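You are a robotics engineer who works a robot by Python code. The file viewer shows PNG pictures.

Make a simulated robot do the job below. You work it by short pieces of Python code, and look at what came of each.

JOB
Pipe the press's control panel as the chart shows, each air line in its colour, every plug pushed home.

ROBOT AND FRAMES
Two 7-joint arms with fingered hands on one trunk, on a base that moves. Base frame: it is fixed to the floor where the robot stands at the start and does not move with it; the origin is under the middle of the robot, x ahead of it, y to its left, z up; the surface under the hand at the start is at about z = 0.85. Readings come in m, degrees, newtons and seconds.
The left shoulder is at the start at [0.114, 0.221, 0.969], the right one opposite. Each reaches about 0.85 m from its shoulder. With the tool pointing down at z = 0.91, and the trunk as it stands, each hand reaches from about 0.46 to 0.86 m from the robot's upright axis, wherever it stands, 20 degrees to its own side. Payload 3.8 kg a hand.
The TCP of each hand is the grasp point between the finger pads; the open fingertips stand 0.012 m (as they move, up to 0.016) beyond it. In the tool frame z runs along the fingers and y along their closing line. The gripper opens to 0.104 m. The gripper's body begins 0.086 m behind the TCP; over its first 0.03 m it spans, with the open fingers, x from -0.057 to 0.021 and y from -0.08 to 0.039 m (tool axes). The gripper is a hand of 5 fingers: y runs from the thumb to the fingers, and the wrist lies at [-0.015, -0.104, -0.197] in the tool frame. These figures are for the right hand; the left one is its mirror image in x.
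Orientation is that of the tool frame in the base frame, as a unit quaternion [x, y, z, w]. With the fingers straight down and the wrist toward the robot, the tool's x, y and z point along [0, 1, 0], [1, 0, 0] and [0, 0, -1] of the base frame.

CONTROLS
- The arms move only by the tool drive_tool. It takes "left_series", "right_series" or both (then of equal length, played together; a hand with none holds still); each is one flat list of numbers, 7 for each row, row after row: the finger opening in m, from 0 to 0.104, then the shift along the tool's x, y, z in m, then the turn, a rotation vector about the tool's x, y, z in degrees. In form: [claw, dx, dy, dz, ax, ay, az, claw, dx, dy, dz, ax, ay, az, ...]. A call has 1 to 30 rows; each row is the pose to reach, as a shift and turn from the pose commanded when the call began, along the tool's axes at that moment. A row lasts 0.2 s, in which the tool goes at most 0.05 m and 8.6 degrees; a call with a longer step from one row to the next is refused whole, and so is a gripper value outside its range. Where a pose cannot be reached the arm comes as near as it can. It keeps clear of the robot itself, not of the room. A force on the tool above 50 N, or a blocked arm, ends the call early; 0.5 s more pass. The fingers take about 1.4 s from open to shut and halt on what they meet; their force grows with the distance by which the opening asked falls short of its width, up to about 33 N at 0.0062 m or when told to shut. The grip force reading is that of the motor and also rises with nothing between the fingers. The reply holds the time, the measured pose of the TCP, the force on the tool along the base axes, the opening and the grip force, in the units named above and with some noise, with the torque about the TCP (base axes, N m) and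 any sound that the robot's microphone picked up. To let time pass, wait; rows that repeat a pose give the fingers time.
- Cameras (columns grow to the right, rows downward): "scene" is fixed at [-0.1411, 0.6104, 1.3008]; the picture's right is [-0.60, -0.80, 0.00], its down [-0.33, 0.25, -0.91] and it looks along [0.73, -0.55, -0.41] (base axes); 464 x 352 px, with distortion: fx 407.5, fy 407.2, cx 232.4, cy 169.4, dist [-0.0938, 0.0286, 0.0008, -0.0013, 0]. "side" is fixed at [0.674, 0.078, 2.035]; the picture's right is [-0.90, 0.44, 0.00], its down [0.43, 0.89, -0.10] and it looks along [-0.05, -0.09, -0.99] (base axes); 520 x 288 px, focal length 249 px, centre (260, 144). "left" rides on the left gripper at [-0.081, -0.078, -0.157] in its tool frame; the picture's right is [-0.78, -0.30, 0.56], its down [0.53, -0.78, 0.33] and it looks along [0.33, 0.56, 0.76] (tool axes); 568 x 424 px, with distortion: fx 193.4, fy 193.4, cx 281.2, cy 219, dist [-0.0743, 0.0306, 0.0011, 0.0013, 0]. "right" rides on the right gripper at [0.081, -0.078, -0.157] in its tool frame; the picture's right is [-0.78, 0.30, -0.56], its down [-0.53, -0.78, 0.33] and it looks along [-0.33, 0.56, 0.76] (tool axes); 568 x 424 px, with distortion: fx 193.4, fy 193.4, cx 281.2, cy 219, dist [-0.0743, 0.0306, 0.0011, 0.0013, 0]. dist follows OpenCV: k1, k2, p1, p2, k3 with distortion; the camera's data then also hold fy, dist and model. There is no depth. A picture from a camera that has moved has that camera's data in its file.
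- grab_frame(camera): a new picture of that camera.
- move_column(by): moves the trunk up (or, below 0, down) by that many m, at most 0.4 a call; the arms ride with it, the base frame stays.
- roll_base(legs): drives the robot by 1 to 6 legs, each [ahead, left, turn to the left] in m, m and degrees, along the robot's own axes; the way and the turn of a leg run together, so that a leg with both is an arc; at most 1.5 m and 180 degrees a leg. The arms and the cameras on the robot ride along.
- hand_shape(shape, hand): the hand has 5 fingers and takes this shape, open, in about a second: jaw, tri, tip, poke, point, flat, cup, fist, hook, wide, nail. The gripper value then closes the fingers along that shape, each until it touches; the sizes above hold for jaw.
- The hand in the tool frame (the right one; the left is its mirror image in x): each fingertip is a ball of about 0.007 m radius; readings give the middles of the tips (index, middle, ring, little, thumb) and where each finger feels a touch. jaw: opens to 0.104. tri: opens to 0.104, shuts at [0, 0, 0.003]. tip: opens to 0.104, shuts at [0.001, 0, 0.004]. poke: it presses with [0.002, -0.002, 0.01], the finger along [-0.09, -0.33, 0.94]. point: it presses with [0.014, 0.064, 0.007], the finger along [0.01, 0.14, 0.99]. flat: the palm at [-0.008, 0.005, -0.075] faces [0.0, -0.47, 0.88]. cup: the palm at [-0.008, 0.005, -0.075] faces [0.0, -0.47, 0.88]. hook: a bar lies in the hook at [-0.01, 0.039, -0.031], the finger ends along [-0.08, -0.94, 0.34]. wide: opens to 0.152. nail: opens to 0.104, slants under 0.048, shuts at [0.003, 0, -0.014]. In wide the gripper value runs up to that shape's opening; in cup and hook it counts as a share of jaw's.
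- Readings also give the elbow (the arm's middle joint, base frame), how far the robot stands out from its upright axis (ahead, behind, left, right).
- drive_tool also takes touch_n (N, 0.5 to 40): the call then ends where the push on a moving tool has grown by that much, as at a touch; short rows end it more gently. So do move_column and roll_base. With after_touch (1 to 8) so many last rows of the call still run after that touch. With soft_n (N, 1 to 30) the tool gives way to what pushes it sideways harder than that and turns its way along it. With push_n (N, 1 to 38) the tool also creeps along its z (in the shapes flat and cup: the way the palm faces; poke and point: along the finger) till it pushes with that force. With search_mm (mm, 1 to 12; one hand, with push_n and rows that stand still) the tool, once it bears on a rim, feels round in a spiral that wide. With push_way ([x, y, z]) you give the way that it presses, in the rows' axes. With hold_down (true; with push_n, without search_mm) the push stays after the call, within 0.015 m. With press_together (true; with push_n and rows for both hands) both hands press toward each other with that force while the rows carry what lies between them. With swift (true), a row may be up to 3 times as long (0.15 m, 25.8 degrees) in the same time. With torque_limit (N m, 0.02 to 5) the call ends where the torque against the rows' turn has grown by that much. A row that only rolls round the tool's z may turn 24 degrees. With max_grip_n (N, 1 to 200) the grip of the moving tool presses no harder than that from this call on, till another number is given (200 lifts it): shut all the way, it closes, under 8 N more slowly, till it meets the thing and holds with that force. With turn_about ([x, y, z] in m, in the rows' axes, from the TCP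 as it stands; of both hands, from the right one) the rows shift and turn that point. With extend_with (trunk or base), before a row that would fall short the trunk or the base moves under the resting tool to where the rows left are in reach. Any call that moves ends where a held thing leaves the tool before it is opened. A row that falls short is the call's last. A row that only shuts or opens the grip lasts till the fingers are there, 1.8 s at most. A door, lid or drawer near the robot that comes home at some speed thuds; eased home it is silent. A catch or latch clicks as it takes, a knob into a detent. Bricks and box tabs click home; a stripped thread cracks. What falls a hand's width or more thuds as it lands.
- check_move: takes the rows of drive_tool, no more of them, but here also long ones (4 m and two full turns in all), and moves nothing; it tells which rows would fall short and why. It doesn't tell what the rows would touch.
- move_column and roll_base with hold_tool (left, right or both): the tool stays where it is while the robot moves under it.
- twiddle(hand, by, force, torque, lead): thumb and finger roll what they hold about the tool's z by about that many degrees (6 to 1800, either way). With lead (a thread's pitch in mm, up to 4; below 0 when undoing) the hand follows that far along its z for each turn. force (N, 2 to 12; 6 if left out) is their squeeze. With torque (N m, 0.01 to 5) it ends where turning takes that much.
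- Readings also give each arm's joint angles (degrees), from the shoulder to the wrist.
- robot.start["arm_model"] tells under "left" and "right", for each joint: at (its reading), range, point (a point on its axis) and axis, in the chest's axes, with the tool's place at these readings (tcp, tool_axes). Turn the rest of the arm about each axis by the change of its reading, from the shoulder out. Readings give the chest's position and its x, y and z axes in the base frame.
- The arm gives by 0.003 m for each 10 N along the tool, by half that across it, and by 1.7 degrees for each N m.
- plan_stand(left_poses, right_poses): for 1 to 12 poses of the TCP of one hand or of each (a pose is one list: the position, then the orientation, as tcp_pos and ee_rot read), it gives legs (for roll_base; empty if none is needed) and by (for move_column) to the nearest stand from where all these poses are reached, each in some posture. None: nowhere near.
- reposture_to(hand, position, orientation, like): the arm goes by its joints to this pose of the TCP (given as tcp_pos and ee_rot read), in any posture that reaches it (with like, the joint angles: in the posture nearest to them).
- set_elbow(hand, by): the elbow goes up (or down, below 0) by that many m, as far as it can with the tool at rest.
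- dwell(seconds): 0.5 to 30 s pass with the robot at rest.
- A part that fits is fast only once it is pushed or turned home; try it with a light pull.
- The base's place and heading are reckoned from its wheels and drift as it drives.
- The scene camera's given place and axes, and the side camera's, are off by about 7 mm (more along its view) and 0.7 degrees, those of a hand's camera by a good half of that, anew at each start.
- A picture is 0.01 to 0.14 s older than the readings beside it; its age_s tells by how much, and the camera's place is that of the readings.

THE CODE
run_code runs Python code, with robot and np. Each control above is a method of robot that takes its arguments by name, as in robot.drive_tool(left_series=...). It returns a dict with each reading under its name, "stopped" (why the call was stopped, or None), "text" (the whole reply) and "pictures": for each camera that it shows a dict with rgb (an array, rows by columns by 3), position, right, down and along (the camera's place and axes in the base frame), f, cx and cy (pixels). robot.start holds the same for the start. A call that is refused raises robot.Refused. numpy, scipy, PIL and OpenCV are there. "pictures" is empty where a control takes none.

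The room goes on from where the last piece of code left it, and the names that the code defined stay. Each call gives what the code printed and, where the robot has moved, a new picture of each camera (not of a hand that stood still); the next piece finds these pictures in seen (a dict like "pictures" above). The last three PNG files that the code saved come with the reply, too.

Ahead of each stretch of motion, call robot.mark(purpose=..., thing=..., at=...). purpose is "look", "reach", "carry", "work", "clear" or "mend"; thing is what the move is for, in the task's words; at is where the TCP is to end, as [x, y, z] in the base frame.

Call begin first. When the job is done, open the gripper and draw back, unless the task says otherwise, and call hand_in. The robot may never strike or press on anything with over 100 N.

Request:
begin()

```text
The code runs in /workdir/runs/start0.
t: 0.0
left_tcp_pos: [0.5452, 0.0495, 1.0957]
left_ee_rot: [0.707, 0.707, 0.0, -0.001]
left_force: [-0.4, -0.1, 0.4]
left_wrist_torque: [-0.05, 0.01, -0.02]
left_opening: 0.1038
left_finger_force: 0.1
left_shape: jaw
left_fingertips: [[-0.0064, 0.0586, 0.0027], [0.0109, 0.0595, 0.0032], [0.0281, 0.061, 0.0003], [0.0436, 0.0579, -0.0193], [-0.0002, -0.0581, 0.0022]]
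left_joint angles: [131.5, 21.5, -56.8, 88.4, 71.6, -115.2, 58.1]
left_elbow: [0.3722, 0.3036, 1.0787]
right_tcp_pos: [0.4823, -0.2985, 1.0895]
right_ee_rot: [0.707, 0.707, -0.001, 0.0]
right_force: [0.0, -0.2, -0.3]
right_wrist_torque: [0.01, 0.01, -0.02]
right_opening: 0.1038
right_finger_force: 0.0
right_shape: jaw
right_fingertips: [[0.0063, 0.0566, 0.0033], [-0.0112, 0.0584, 0.0038], [-0.029, 0.059, 0.0], [-0.0427, 0.0568, -0.0188], [0.0004, -0.0598, 0.0021]]
right_joint angles: [25.8, 121.1, 36.0, 105.7, 114.7, -82.4, 31.9]
right_elbow: [0.1269, -0.4624, 1.1354]
trunk travel left (down, up): [-0.075, 0.381]
robot x, y, heading: [-0.0014, 0.0004, 0.0]
stands out: [0.621, 0.316, 0.382, 0.541]
chest position: [0.0769, -0.0007, 0.9839]
chest axes: [[0.9295, 0.0, -0.3689], [0.0, 1.0, 0.0001], [0.3689, -0.0001, 0.9295]]
at 0 s; pictures: scene, right, left, side
```

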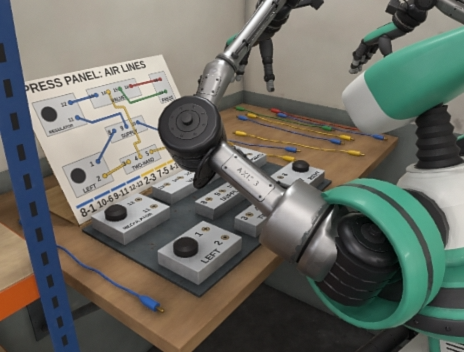

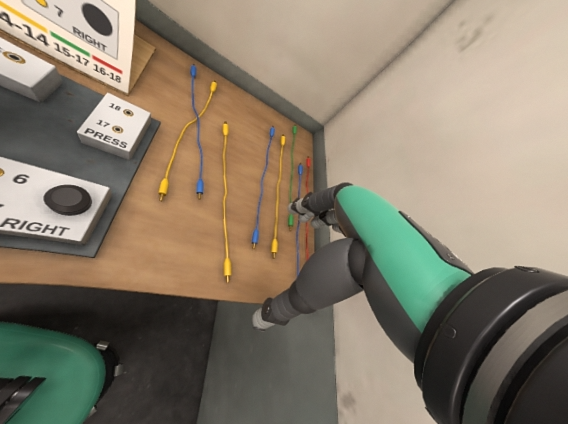

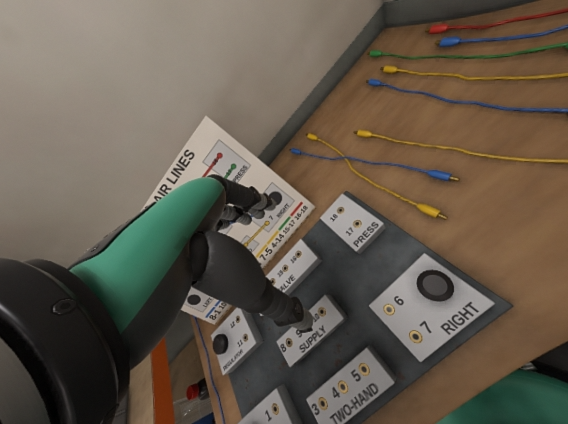

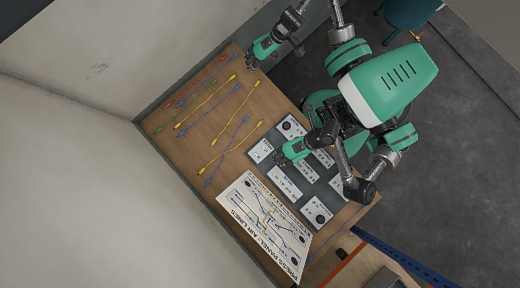

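```python
import numpy as np, cv2, os
from PIL import Image
print(os.getcwd())
print(robot.start.keys())
P=robot.start['pictures']
for k,v in P.items():
    print(k,{a:(b if a!='rgb' else b.shape) for a,b in v.items()})
def up(img,name,s=3,box=None):
    if box: img=img[box[1]:box[3],box[0]:box[2]]
    im=cv2.resize(img,None,fx=s,fy=s,interpolation=cv2.INTER_CUBIC)
    Image.fromarray(im).save(name)
up(P['scene']['rgb'],'scene.png',3)
up(P['side']['rgb'],'side.png',5,(120,20,400,288))
up(P['left']['rgb'],'left.png',3)
print(robot.start['arm_model'])
```

```text
/workdir/runs/start0
dict_keys(['stopped', 'text', 't', 'left_tcp_pos', 'left_ee_rot', 'left_force', 'left_wrist_torque', 'left_opening', 'left_finger_force', 'left_shape', 'left_fingertips', 'left_joint angles', 'left_elbow', 'right_tcp_pos', 'right_ee_rot', 'right_force', 'right_wrist_torque', 'right_opening', 'right_finger_force', 'right_shape', 'right_fingertips', 'right_joint angles', 'right_elbow', 'trunk travel left (down, up)', 'robot x, y, heading', 'stands out', 'chest position', 'chest axes', 'pictures', 'arm_model'])
scene {'position': array([-0.1411,  0.6104,  1.3008]), 'right': array([-0.6027, -0.7979,  0.    ]), 'down': array([-0.3292,  0.2486, -0.9109]), 'along': array([ 0.7269, -0.5491, -0.4125]), 'f': 407.5, 'cx': 232.4, 'cy': 169.4, 'fy': 407.2, 'dist': array([-0.0938,  0.0286,  0.0008, -0.0013,  0.    ]), 'model': 'radial', 'age_s': 0.091, 'rgb': (352, 464, 3)}
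right {'position': array([ 0.4048, -0.2159,  1.2451]), 'right': array([ 0.2956, -0.7763,  0.5567]), 'down': array([-0.7769, -0.5345, -0.3327]), 'along': array([ 0.5558, -0.3342, -0.7611]), 'f': 193.4, 'cx': 281.2, 'cy': 219.0, 'fy': 193.4, 'dist': array([-0.0743,  0.0306,  0.0011,  0.0013,  0.    ]), 'model': 'radial', 'age_s': 0.021, 'rgb': (424, 568, 3)}
left {'position': array([ 0.4661, -0.0327,  1.2528]), 'right': array([-0.2962, -0.776 , -0.5568]), 'down': array([-0.777 ,  0.5349, -0.3321]), 'along': array([ 0.5555,  0.3342, -0.7613]), 'f': 193.4, 'cx': 281.2, 'cy': 219.0, 'fy': 193.4, 'dist': array([-0.0743,  0.0306,  0.0011,  0.0013,  0.    ]), 'model': 'radial', 'age_s': 0.036, 'rgb': (424, 568, 3)}
side {'position': array([0.674, 0.078, 2.035]), 'right': array([-0.8997,  0.4366,  0.    ]), 'down': array([ 0.4342,  0.8948, -0.1034]), 'along': array([-0.0451, -0.093 , -0.9946]), 'f': 249.3, 'cx': 260.0, 'cy': 144.0, 'age_s': 0.096, 'rgb': (288, 520, 3)}
{'left': {'at': [131.47, 21.48, -56.81, 88.37, 71.55, -115.17, 58.06], 'range': [[-66.0, 170.0], [-23.0, 147.0], [-147.0, 147.0], [2.0, 144.0], [-164.0, 164.0], [-115.0, 115.0], [-172.0, 172.0]], 'point': [[0.0396, 0.1521, 0.0001], [0.0396, 0.2212, 0.0001], [0.1007, 0.2532, 0.0541], [0.2392, 0.305, 0.1983], [0.2481, 0.2359, 0.2822], [0.2228, 0.0646, 0.4228], [0.2697, 0.0647, 0.3941]], 'axis': [[0.0, -1.0, 0.0001], [-0.6625, 0.0001, 0.7491], [-0.6971, -0.3661, -0.6164], [0.7045, -0.5095, -0.4941], [0.1133, 0.768, -0.6304], [-0.4417, -0.5294, -0.7243], [-0.8537, -0.0003, 0.5208]], 'slides': [False, False, False, False, False, False, False], 'tcp': [0.3926, 0.0497, 0.2778], 'tool_axes': [[-0.0005, 1.0, -0.0002], [0.9297, 0.0006, 0.3683], [0.3683, 0.0, -0.9297]]}, 'right': {'at': [25.8, 121.12, 36.02, 105.69, 114.67, -82.4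, 31.92], 'range': [[-66.0, 170.0], [-23.0, 147.0], [-147.0, 147.0], [2.0, 144.0], [-164.0, 164.0], [-115.0, 115.0], [-172.0, 172.0]], 'point': [[0.0396, -0.152, 0.0002], [0.0396, -0.221, 0.0002], [0.0199, -0.296, 0.0409], [-0.0111, -0.462, 0.1598], [0.0443, -0.429, 0.2477], [0.1671, -0.3121, 0.3926], [0.2141, -0.3121, 0.364]], 'axis': [[0.0, -1.0, 0.0001], [-0.9001, 0.0, -0.4356], [-0.2251, -0.8561, 0.4652], [-0.831, 0.418, 0.367], [0.5506, 0.5241, 0.6497], [0.2749, -0.8488, 0.4517], [0.8541, -0.0002, -0.5202]], 'slides': [False, False, False, False, False, False, False], 'tcp': [0.337, -0.2971, 0.2479], 'tool_axes': [[0.0001, 1.0, -0.0001], [0.9294, -0.0001, 0.3691], [0.3691, -0.0001, -0.9294]]}}
at 0 s; pictures: scene.png, side.png, left.png
```

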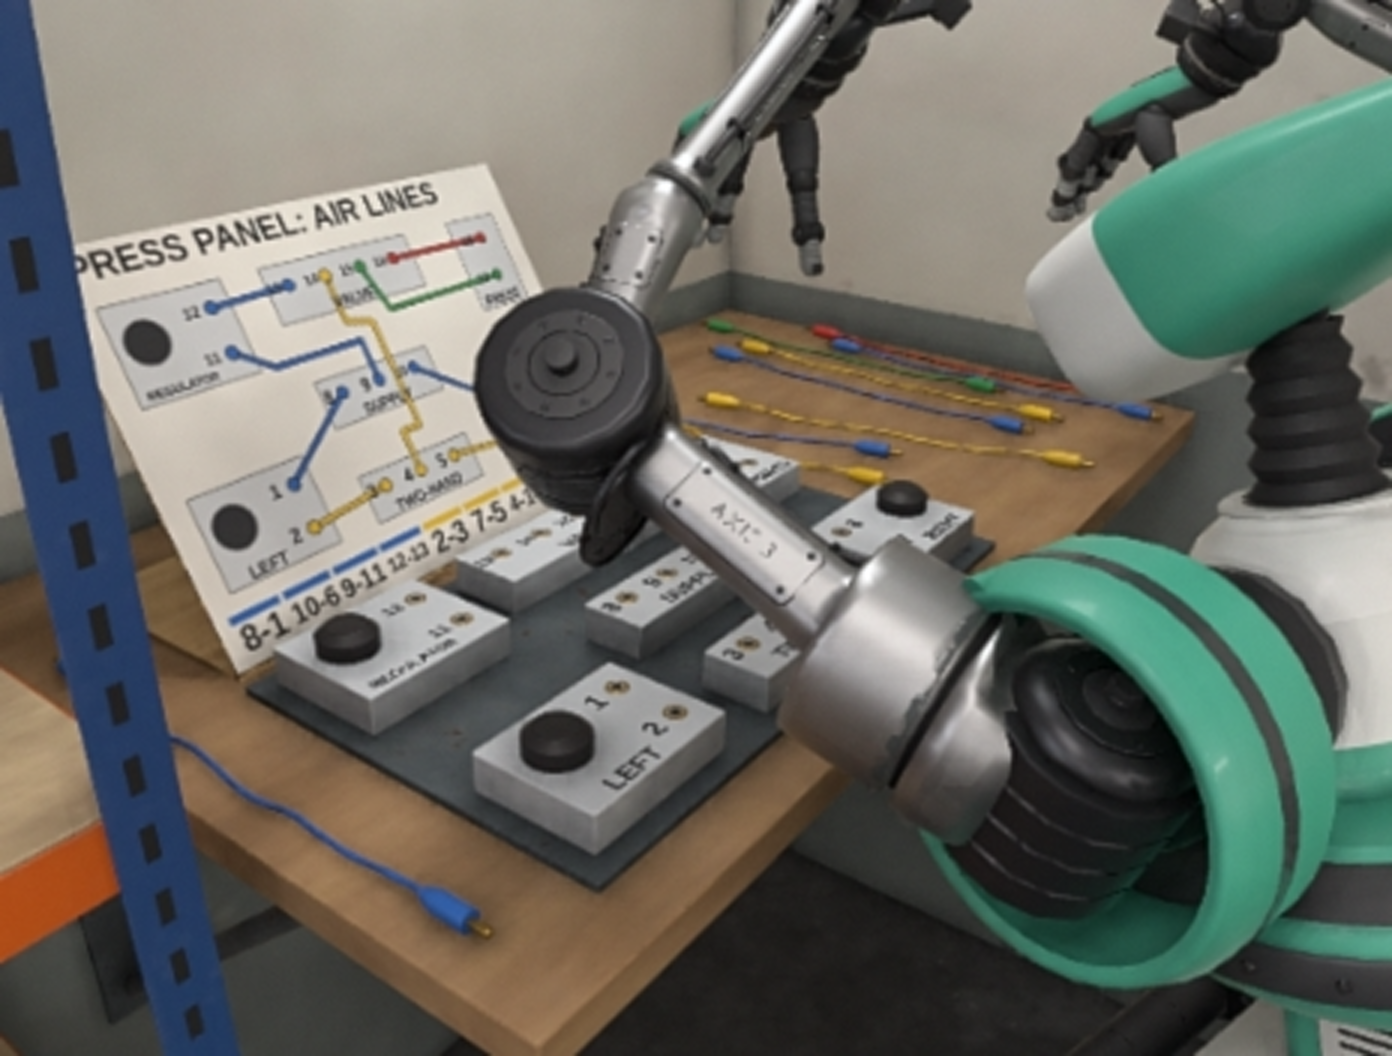

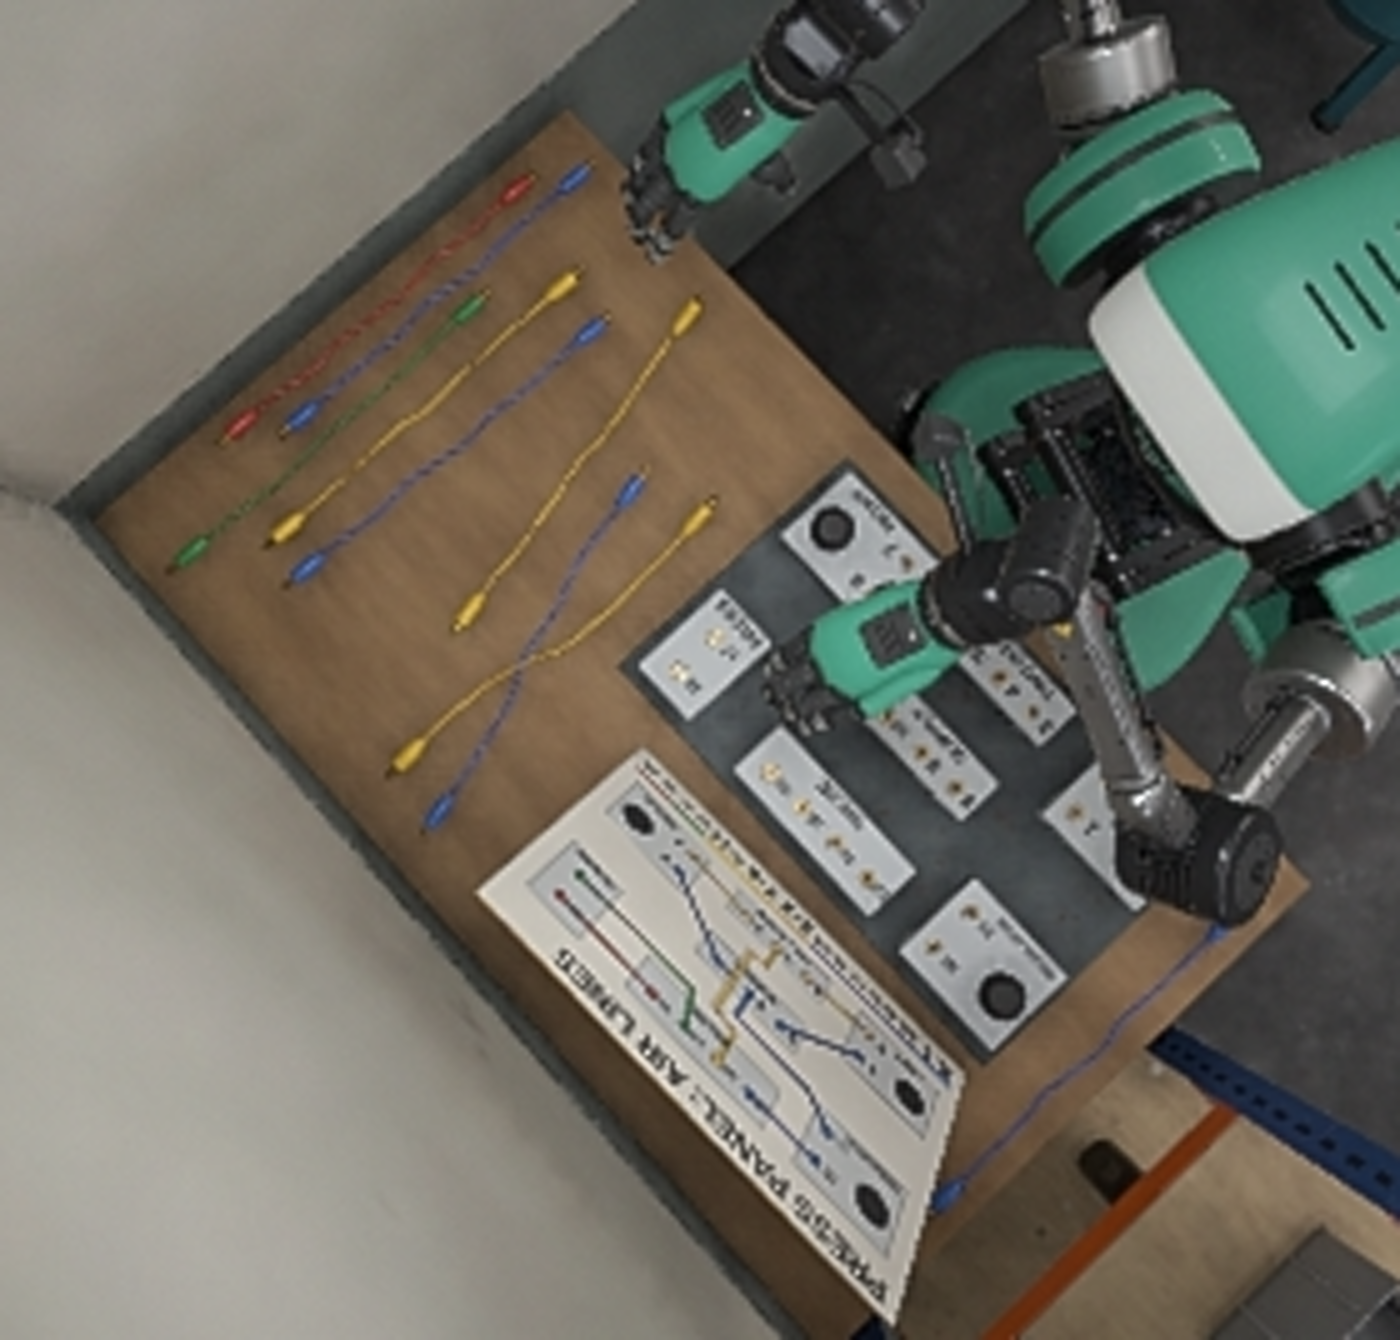

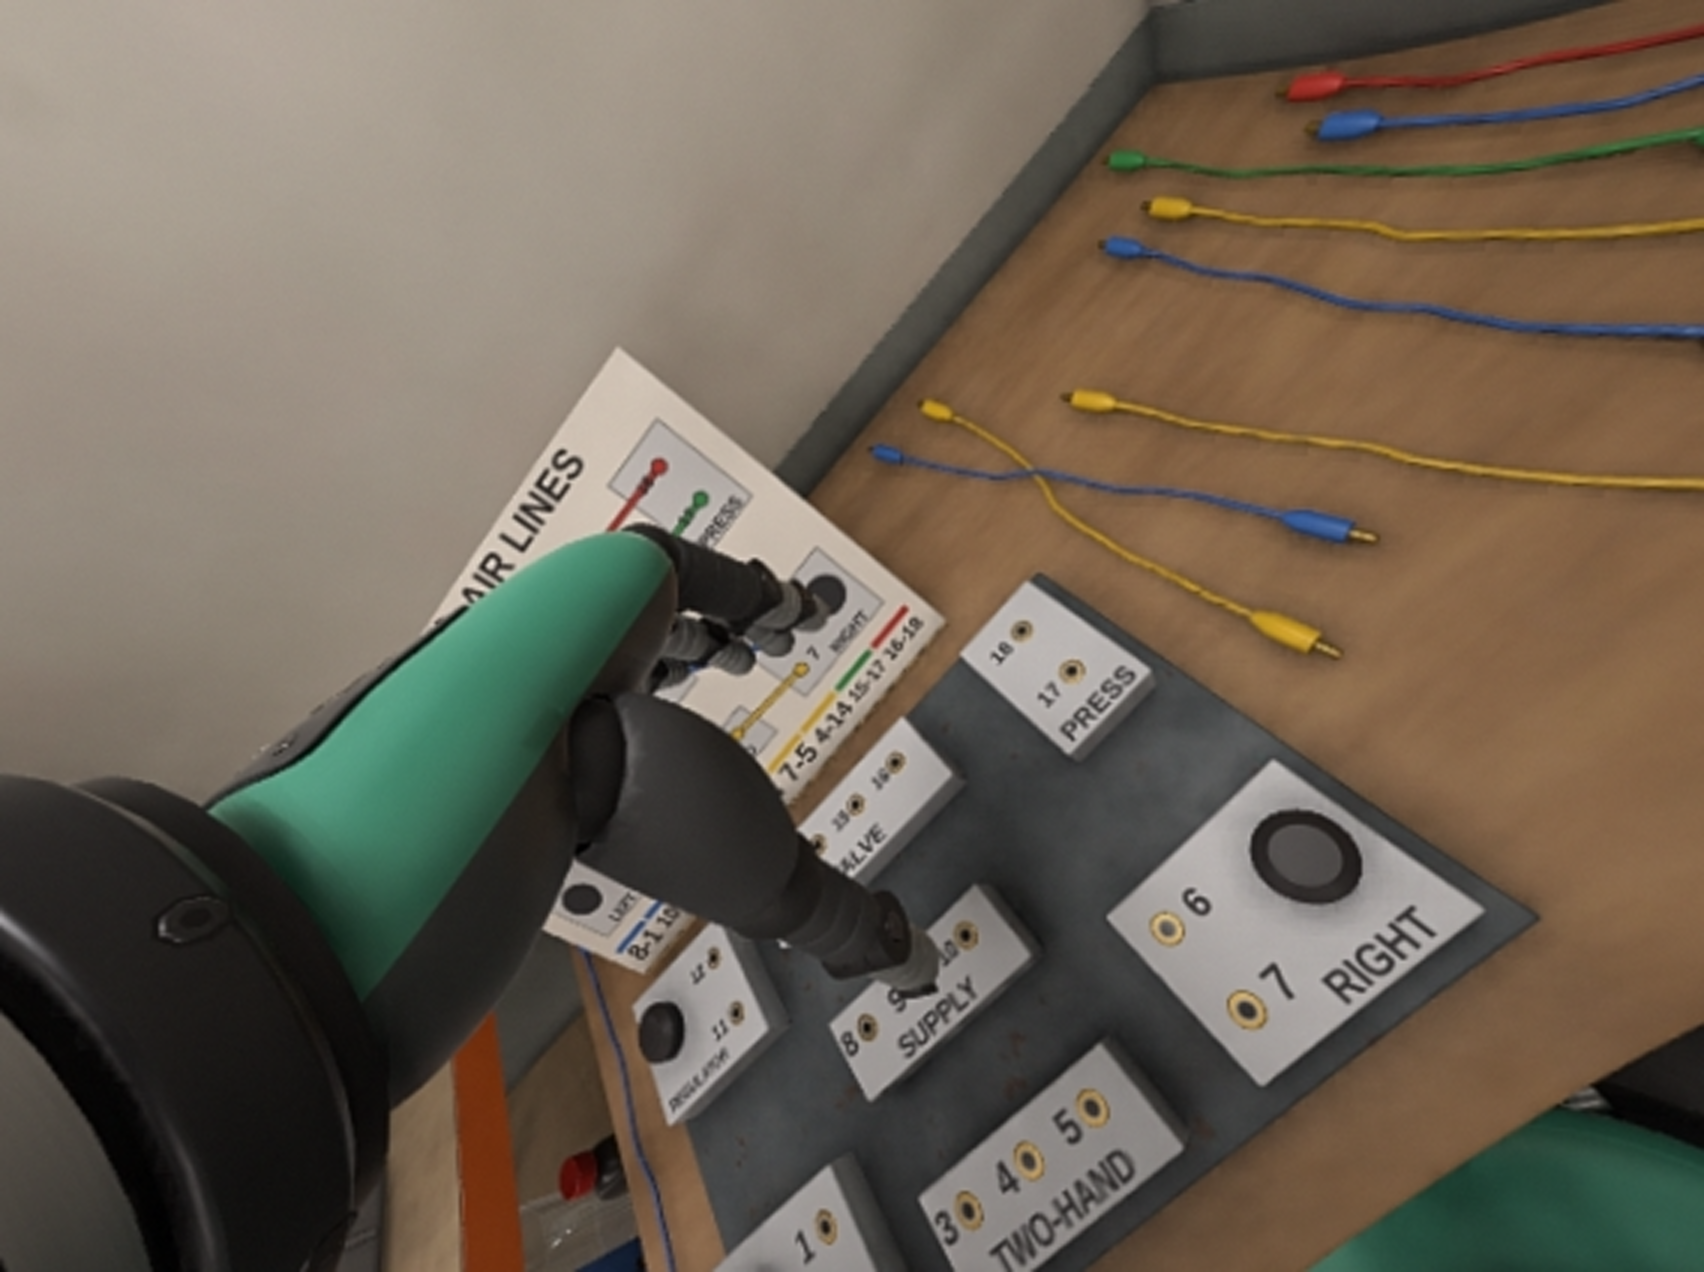

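```python
from scipy.spatial.transform import Rotation as Rot, Slerp
from scipy.optimize import least_squares
np.set_printoptions(precision=4,suppress=True,linewidth=160)
def camK(c):
    return np.array([[c['f'],0,c['cx']],[0,c.get('fy',c['f']),c['cy']],[0,0,1.]]), np.array(c.get('dist',np.zeros(5)),float)
def camR(c):
    M=np.array([c['right'],c['down'],c['along']],float)
    U,_,Vt=np.linalg.svd(M); return U@Vt
def proj(c,X):
    X=np.atleast_2d(np.array(X,float)); K,d=camK(c)
    Y=(X-c['position'])@camR(c).T
    x=Y[:,0]/Y[:,2]; y=Y[:,1]/Y[:,2]; r2=x*x+y*y
    k=1+d[0]*r2+d[1]*r2**2+d[4]*r2**3
    xd=x*k+2*d[2]*x*y+d[3]*(r2+2*x*x); yd=y*k+d[2]*(r2+2*y*y)+2*d[3]*x*y
    uv=np.c_[K[0,0]*xd+K[0,2],K[1,1]*yd+K[1,2]]
    uv[Y[:,2]<=0]=-1e4
    return uv
def ray(c,uv):
    K,d=camK(c)
    p=cv2.undistortPointsIter(np.array(uv,float).reshape(-1,1,2),K,d,None,None,(cv2.TERM_CRITERIA_COUNT|cv2.TERM_CRITERIA_EPS,100,1e-10)).reshape(-1,2)
    v=np.c_[p,np.ones(len(p))]@camR(c)
    return v/np.linalg.norm(v,axis=1,keepdims=True)
def onz(c,uv,z):
    v=ray(c,uv); t=(z-c['position'][2])/v[:,2]
    return c['position']+v*t[:,None]
def tri(obs):
    A=np.zeros((3,3));b=np.zeros(3)
    for c,uv in obs:
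        v=ray(c,uv)[0]; M=np.eye(3)-np.outer(v,v); A+=M; b+=M@c['position']
    X=np.linalg.solve(A,b)
    return X,[proj(c,X)[0]-np.array(uv) for c,uv in obs]
def grab(cam,n=4):
    ims=[]
    for i in range(n):
        r=robot.grab_frame(camera=cam)
        c=r['pictures'][cam]; ims.append(c['rgb'].astype(float))
    c=dict(c); c['rgb']=np.clip(np.mean(ims,0)+.5,0,255).astype(np.uint8); c['r']={k:v for k,v in r.items() if k!='pictures'}
    return c
def ortho(c,z,xr,yr,res=0.001,name=None,grid=0.05):
    xs=np.arange(xr[1],xr[0],-res); ys=np.arange(yr[1],yr[0],-res)
    Y,X=np.meshgrid(ys,xs)
    uv=proj(c,np.c_[X.ravel(),Y.ravel(),np.full(X.size,z)]).astype(np.float32)
    im=cv2.remap(c['rgb'],uv[:,0].reshape(X.shape),uv[:,1].reshape(X.shape),cv2.INTER_CUBIC)
    if name:
        o=im.copy()
        if grid:
            for x in np.arange(np.ceil(xr[0]/grid)*grid,xr[1],grid):
                r=int(round((xr[1]-x)/res)); cv2.line(o,(0,r),(12,r),(255,255,255),1); cv2.putText(o,'%.2f'%x,(14,r+4),0,0.4,(255,255,255),1)
                for y in np.arange(np.ceil(yr[0]/grid)*grid,yr[1],grid):
                    cv2.drawMarker(o,(int(round((yr[1]-y)/res)),r),(255,255,255),cv2.MARKER_CROSS,5,1)
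            for y in np.arange(np.ceil(yr[0]/grid)*grid,yr[1],grid):
                q=int(round((yr[1]-y)/res)); cv2.putText(o,'%.2f'%y,(q-16,12),0,0.4,(255,255,255),1)
        Image.fromarray(o).save(name)
    return im
C0={k:grab(k,6) for k in ['scene','side','left','right']}
print(C0['left']['r']['t'])
ortho(C0['side'],0.855,(0.15,1.1),(-0.75,0.6),0.001,'o_side.png')
ortho(C0['left'],0.855,(0.15,1.1),(-0.75,0.6),0.001,'o_left.png')
ortho(C0['right'],0.855,(0.15,1.1),(-0.75,0.6),0.001,'o_right.png')
```

```text
Traceback (most recent call last):
  File "code2", line 57, in <module>
    print(C0['left']['r']['t'])
          ~~~~~~~~~~~~~~~^^^^^
KeyError: 't'
at 0 s; pictures: none, as the robot has not moved
```

```python
print(C0['left']['r'])
ortho(C0['side'],0.855,(0.15,1.1),(-0.75,0.6),0.001,'o_side.png')
ortho(C0['left'],0.855,(0.15,1.1),(-0.75,0.6),0.001,'o_left.png')
ortho(C0['right'],0.855,(0.15,1.1),(-0.75,0.6),0.001,'o_right.png');
```

```text
{'stopped': None, 'text': 'taken', 'taken': ''}
at 0 s; pictures: o_side.png, o_left.png, o_right.png
```

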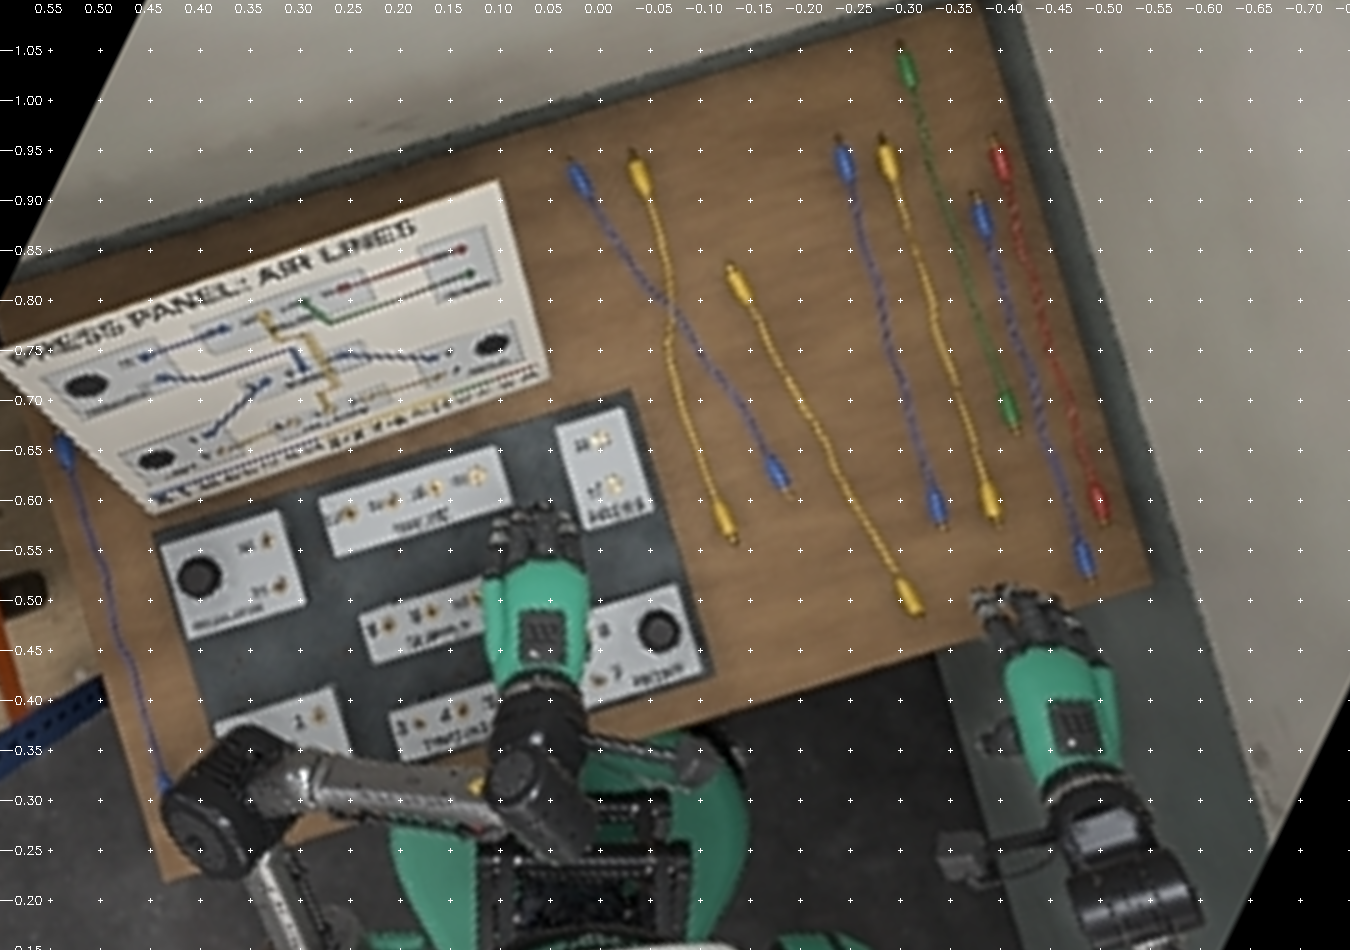

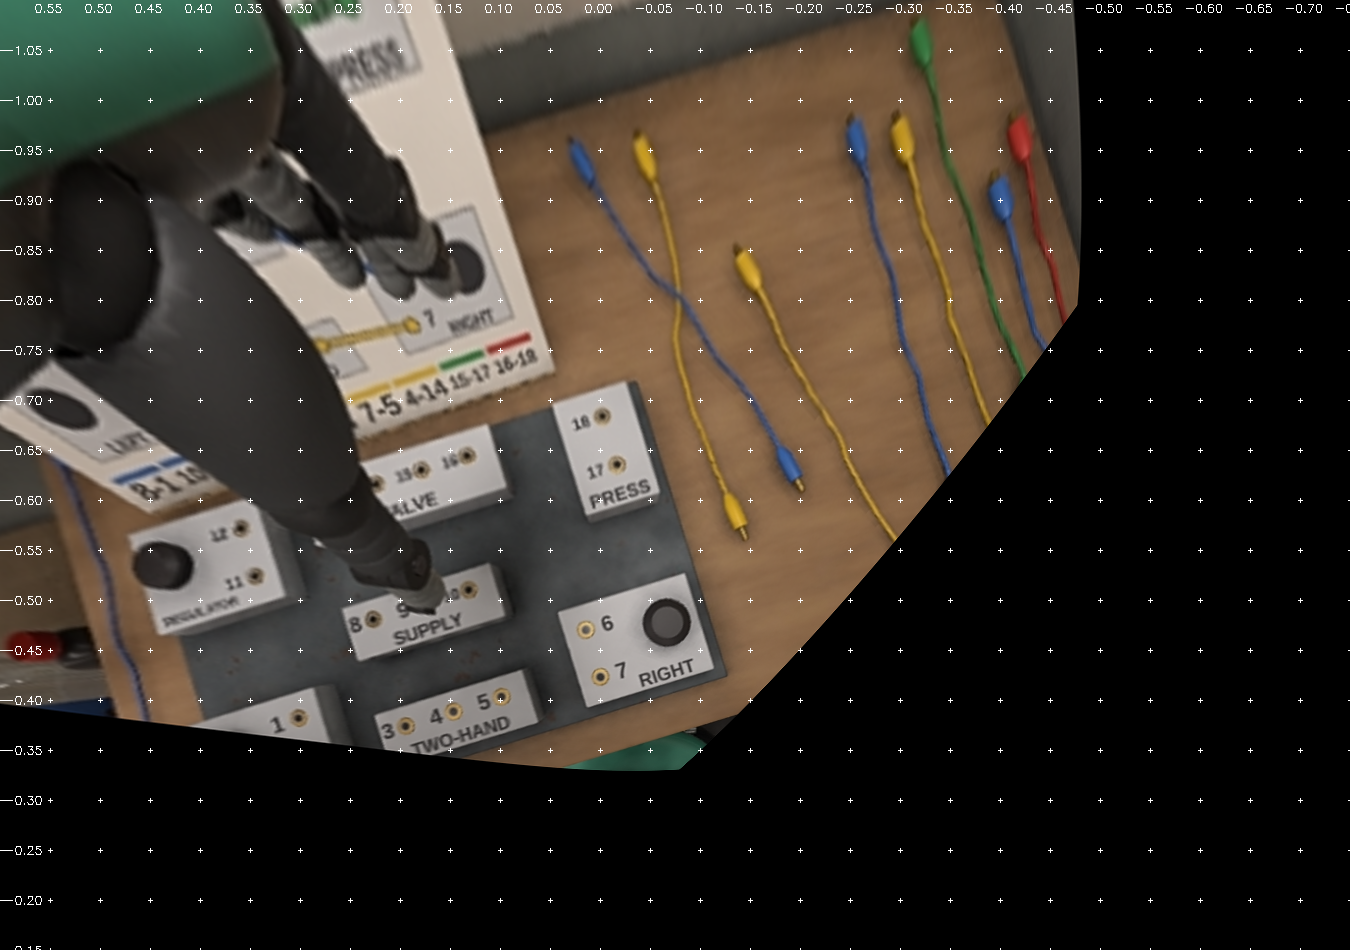

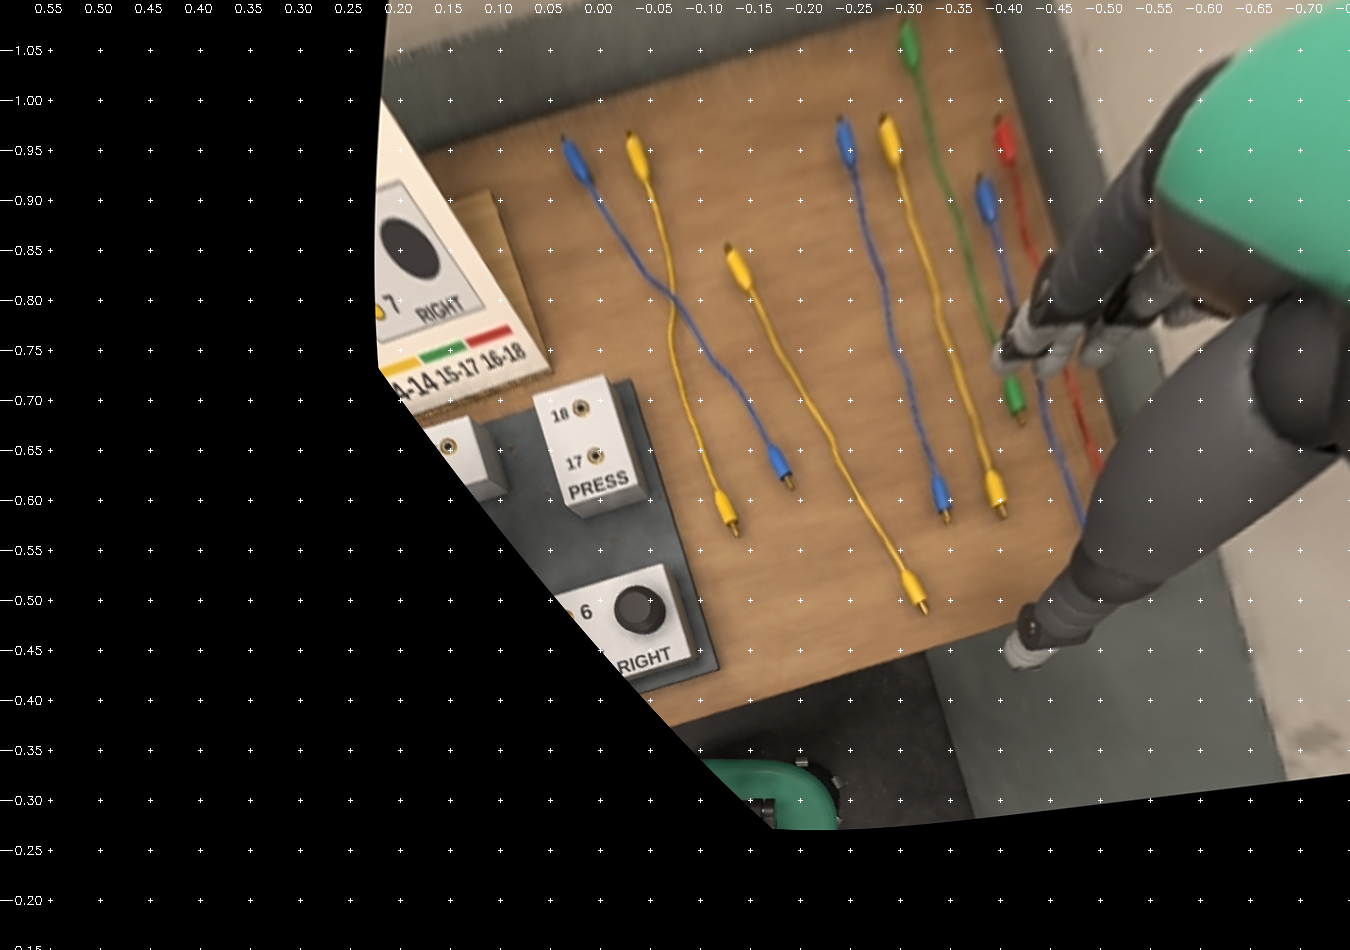

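```python
def zoom(c,box,s,name,step=10,marks=None):
    img=c['rgb'] if isinstance(c,dict) else c
    x0,y0,x1,y1=[int(v) for v in box]
    x0=max(x0,0);y0=max(y0,0);x1=min(x1,img.shape[1]);y1=min(y1,img.shape[0])
    im=cv2.resize(img[y0:y1,x0:x1],None,fx=s,fy=s,interpolation=cv2.INTER_CUBIC)
    im=np.ascontiguousarray(im)
    if step:
        for x in range(int(np.ceil(x0/step))*step,x1,step):
            X=int((x-x0+.5)*s); cv2.line(im,(X,0),(X,8),(255,0,255),1); cv2.putText(im,str(x),(X-12,20),0,0.38,(255,0,255),1)
        for y in range(int(np.ceil(y0/step))*step,y1,step):
            Y=int((y-y0+.5)*s); cv2.line(im,(0,Y),(8,Y),(255,0,255),1); cv2.putText(im,str(y),(10,Y+4),0,0.38,(255,0,255),1)
    if marks is not None:
        for m in marks:
            cv2.drawMarker(im,(int((m[0]-x0+.5)*s),int((m[1]-y0+.5)*s)),(255,0,0),cv2.MARKER_CROSS,7,1)
    if name: Image.fromarray(im).save(name)
    return im
zoom(C0['left'],(200,170,470,424),5,'a.png')
zoom(C0['right'],(0,30,330,300),4,'b.png')
zoom(C0['scene'],(70,130,340,320),5,'c.png');
```

```text
at 0 s; pictures: a.png, b.png, c.png
```

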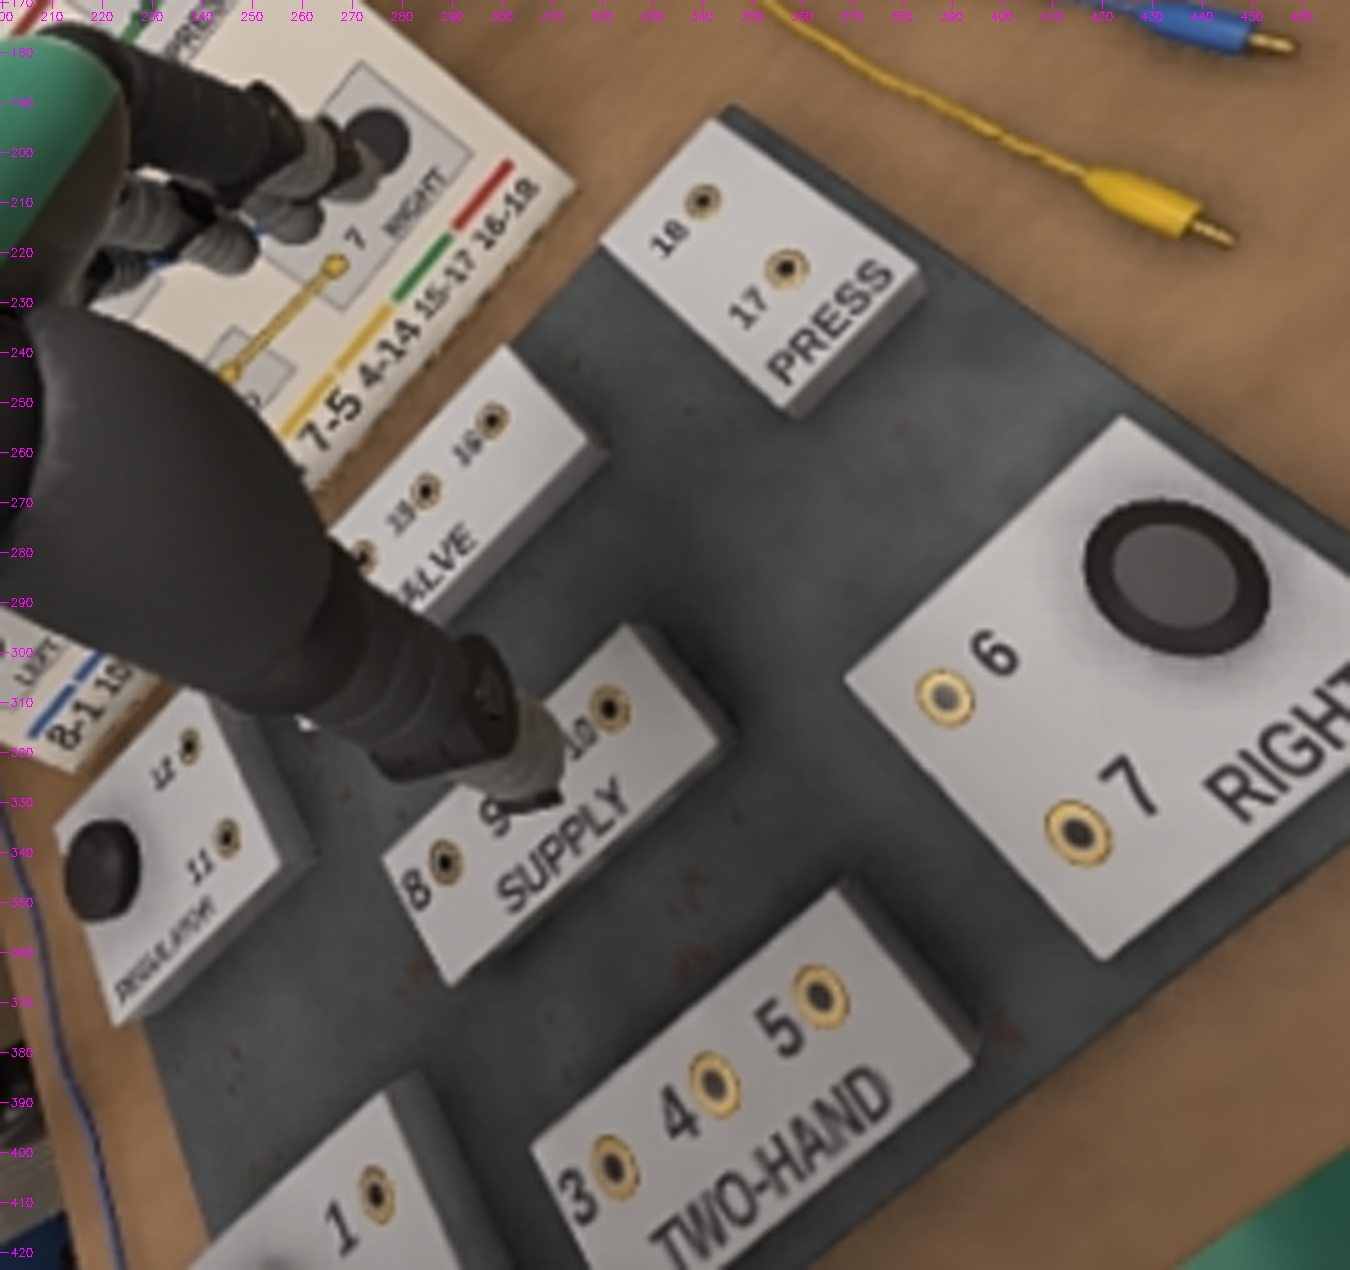

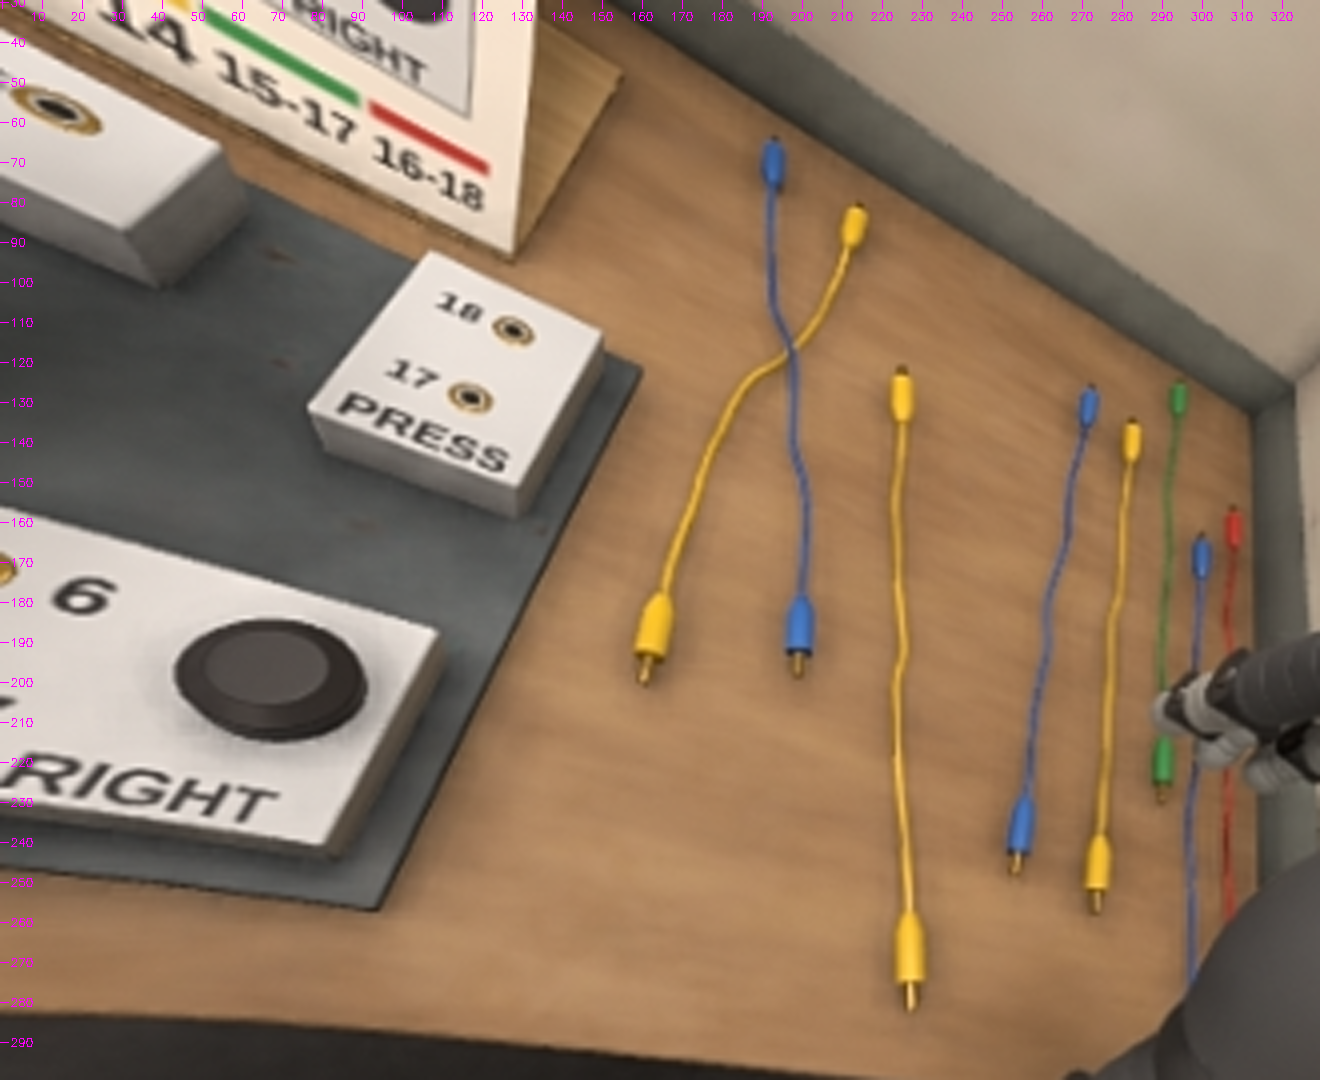

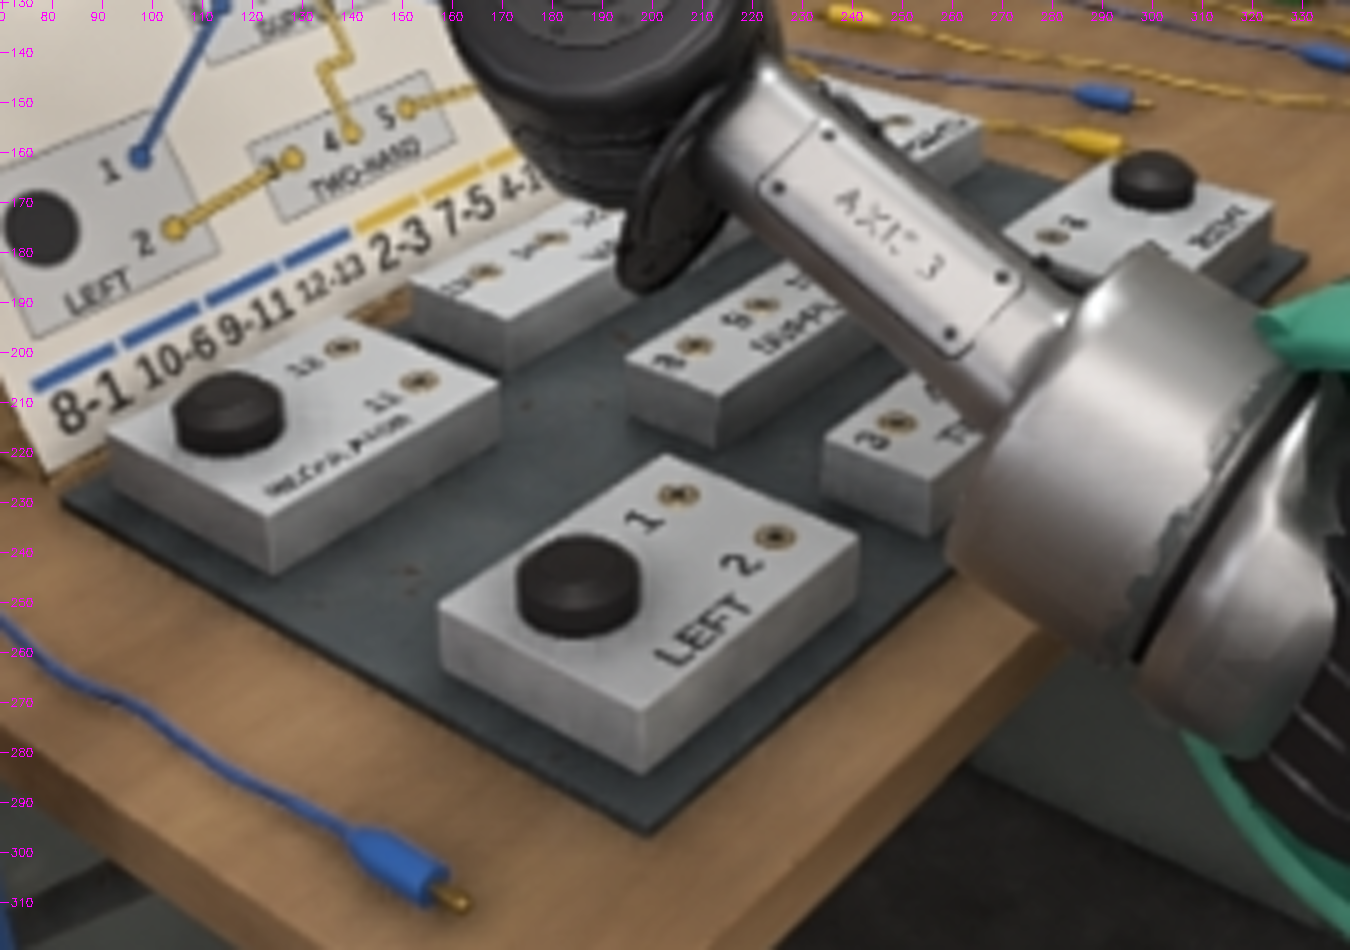

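```python
zoom(C0['side'],(230,100,390,245),8,'a.png')
zoom(C0['side'],(130,35,280,195),8,'b.png')
zoom(C0['left'],(280,0,568,230),5,'c.png');
```

```text
at 0 s; pictures: a.png, b.png, c.png
```

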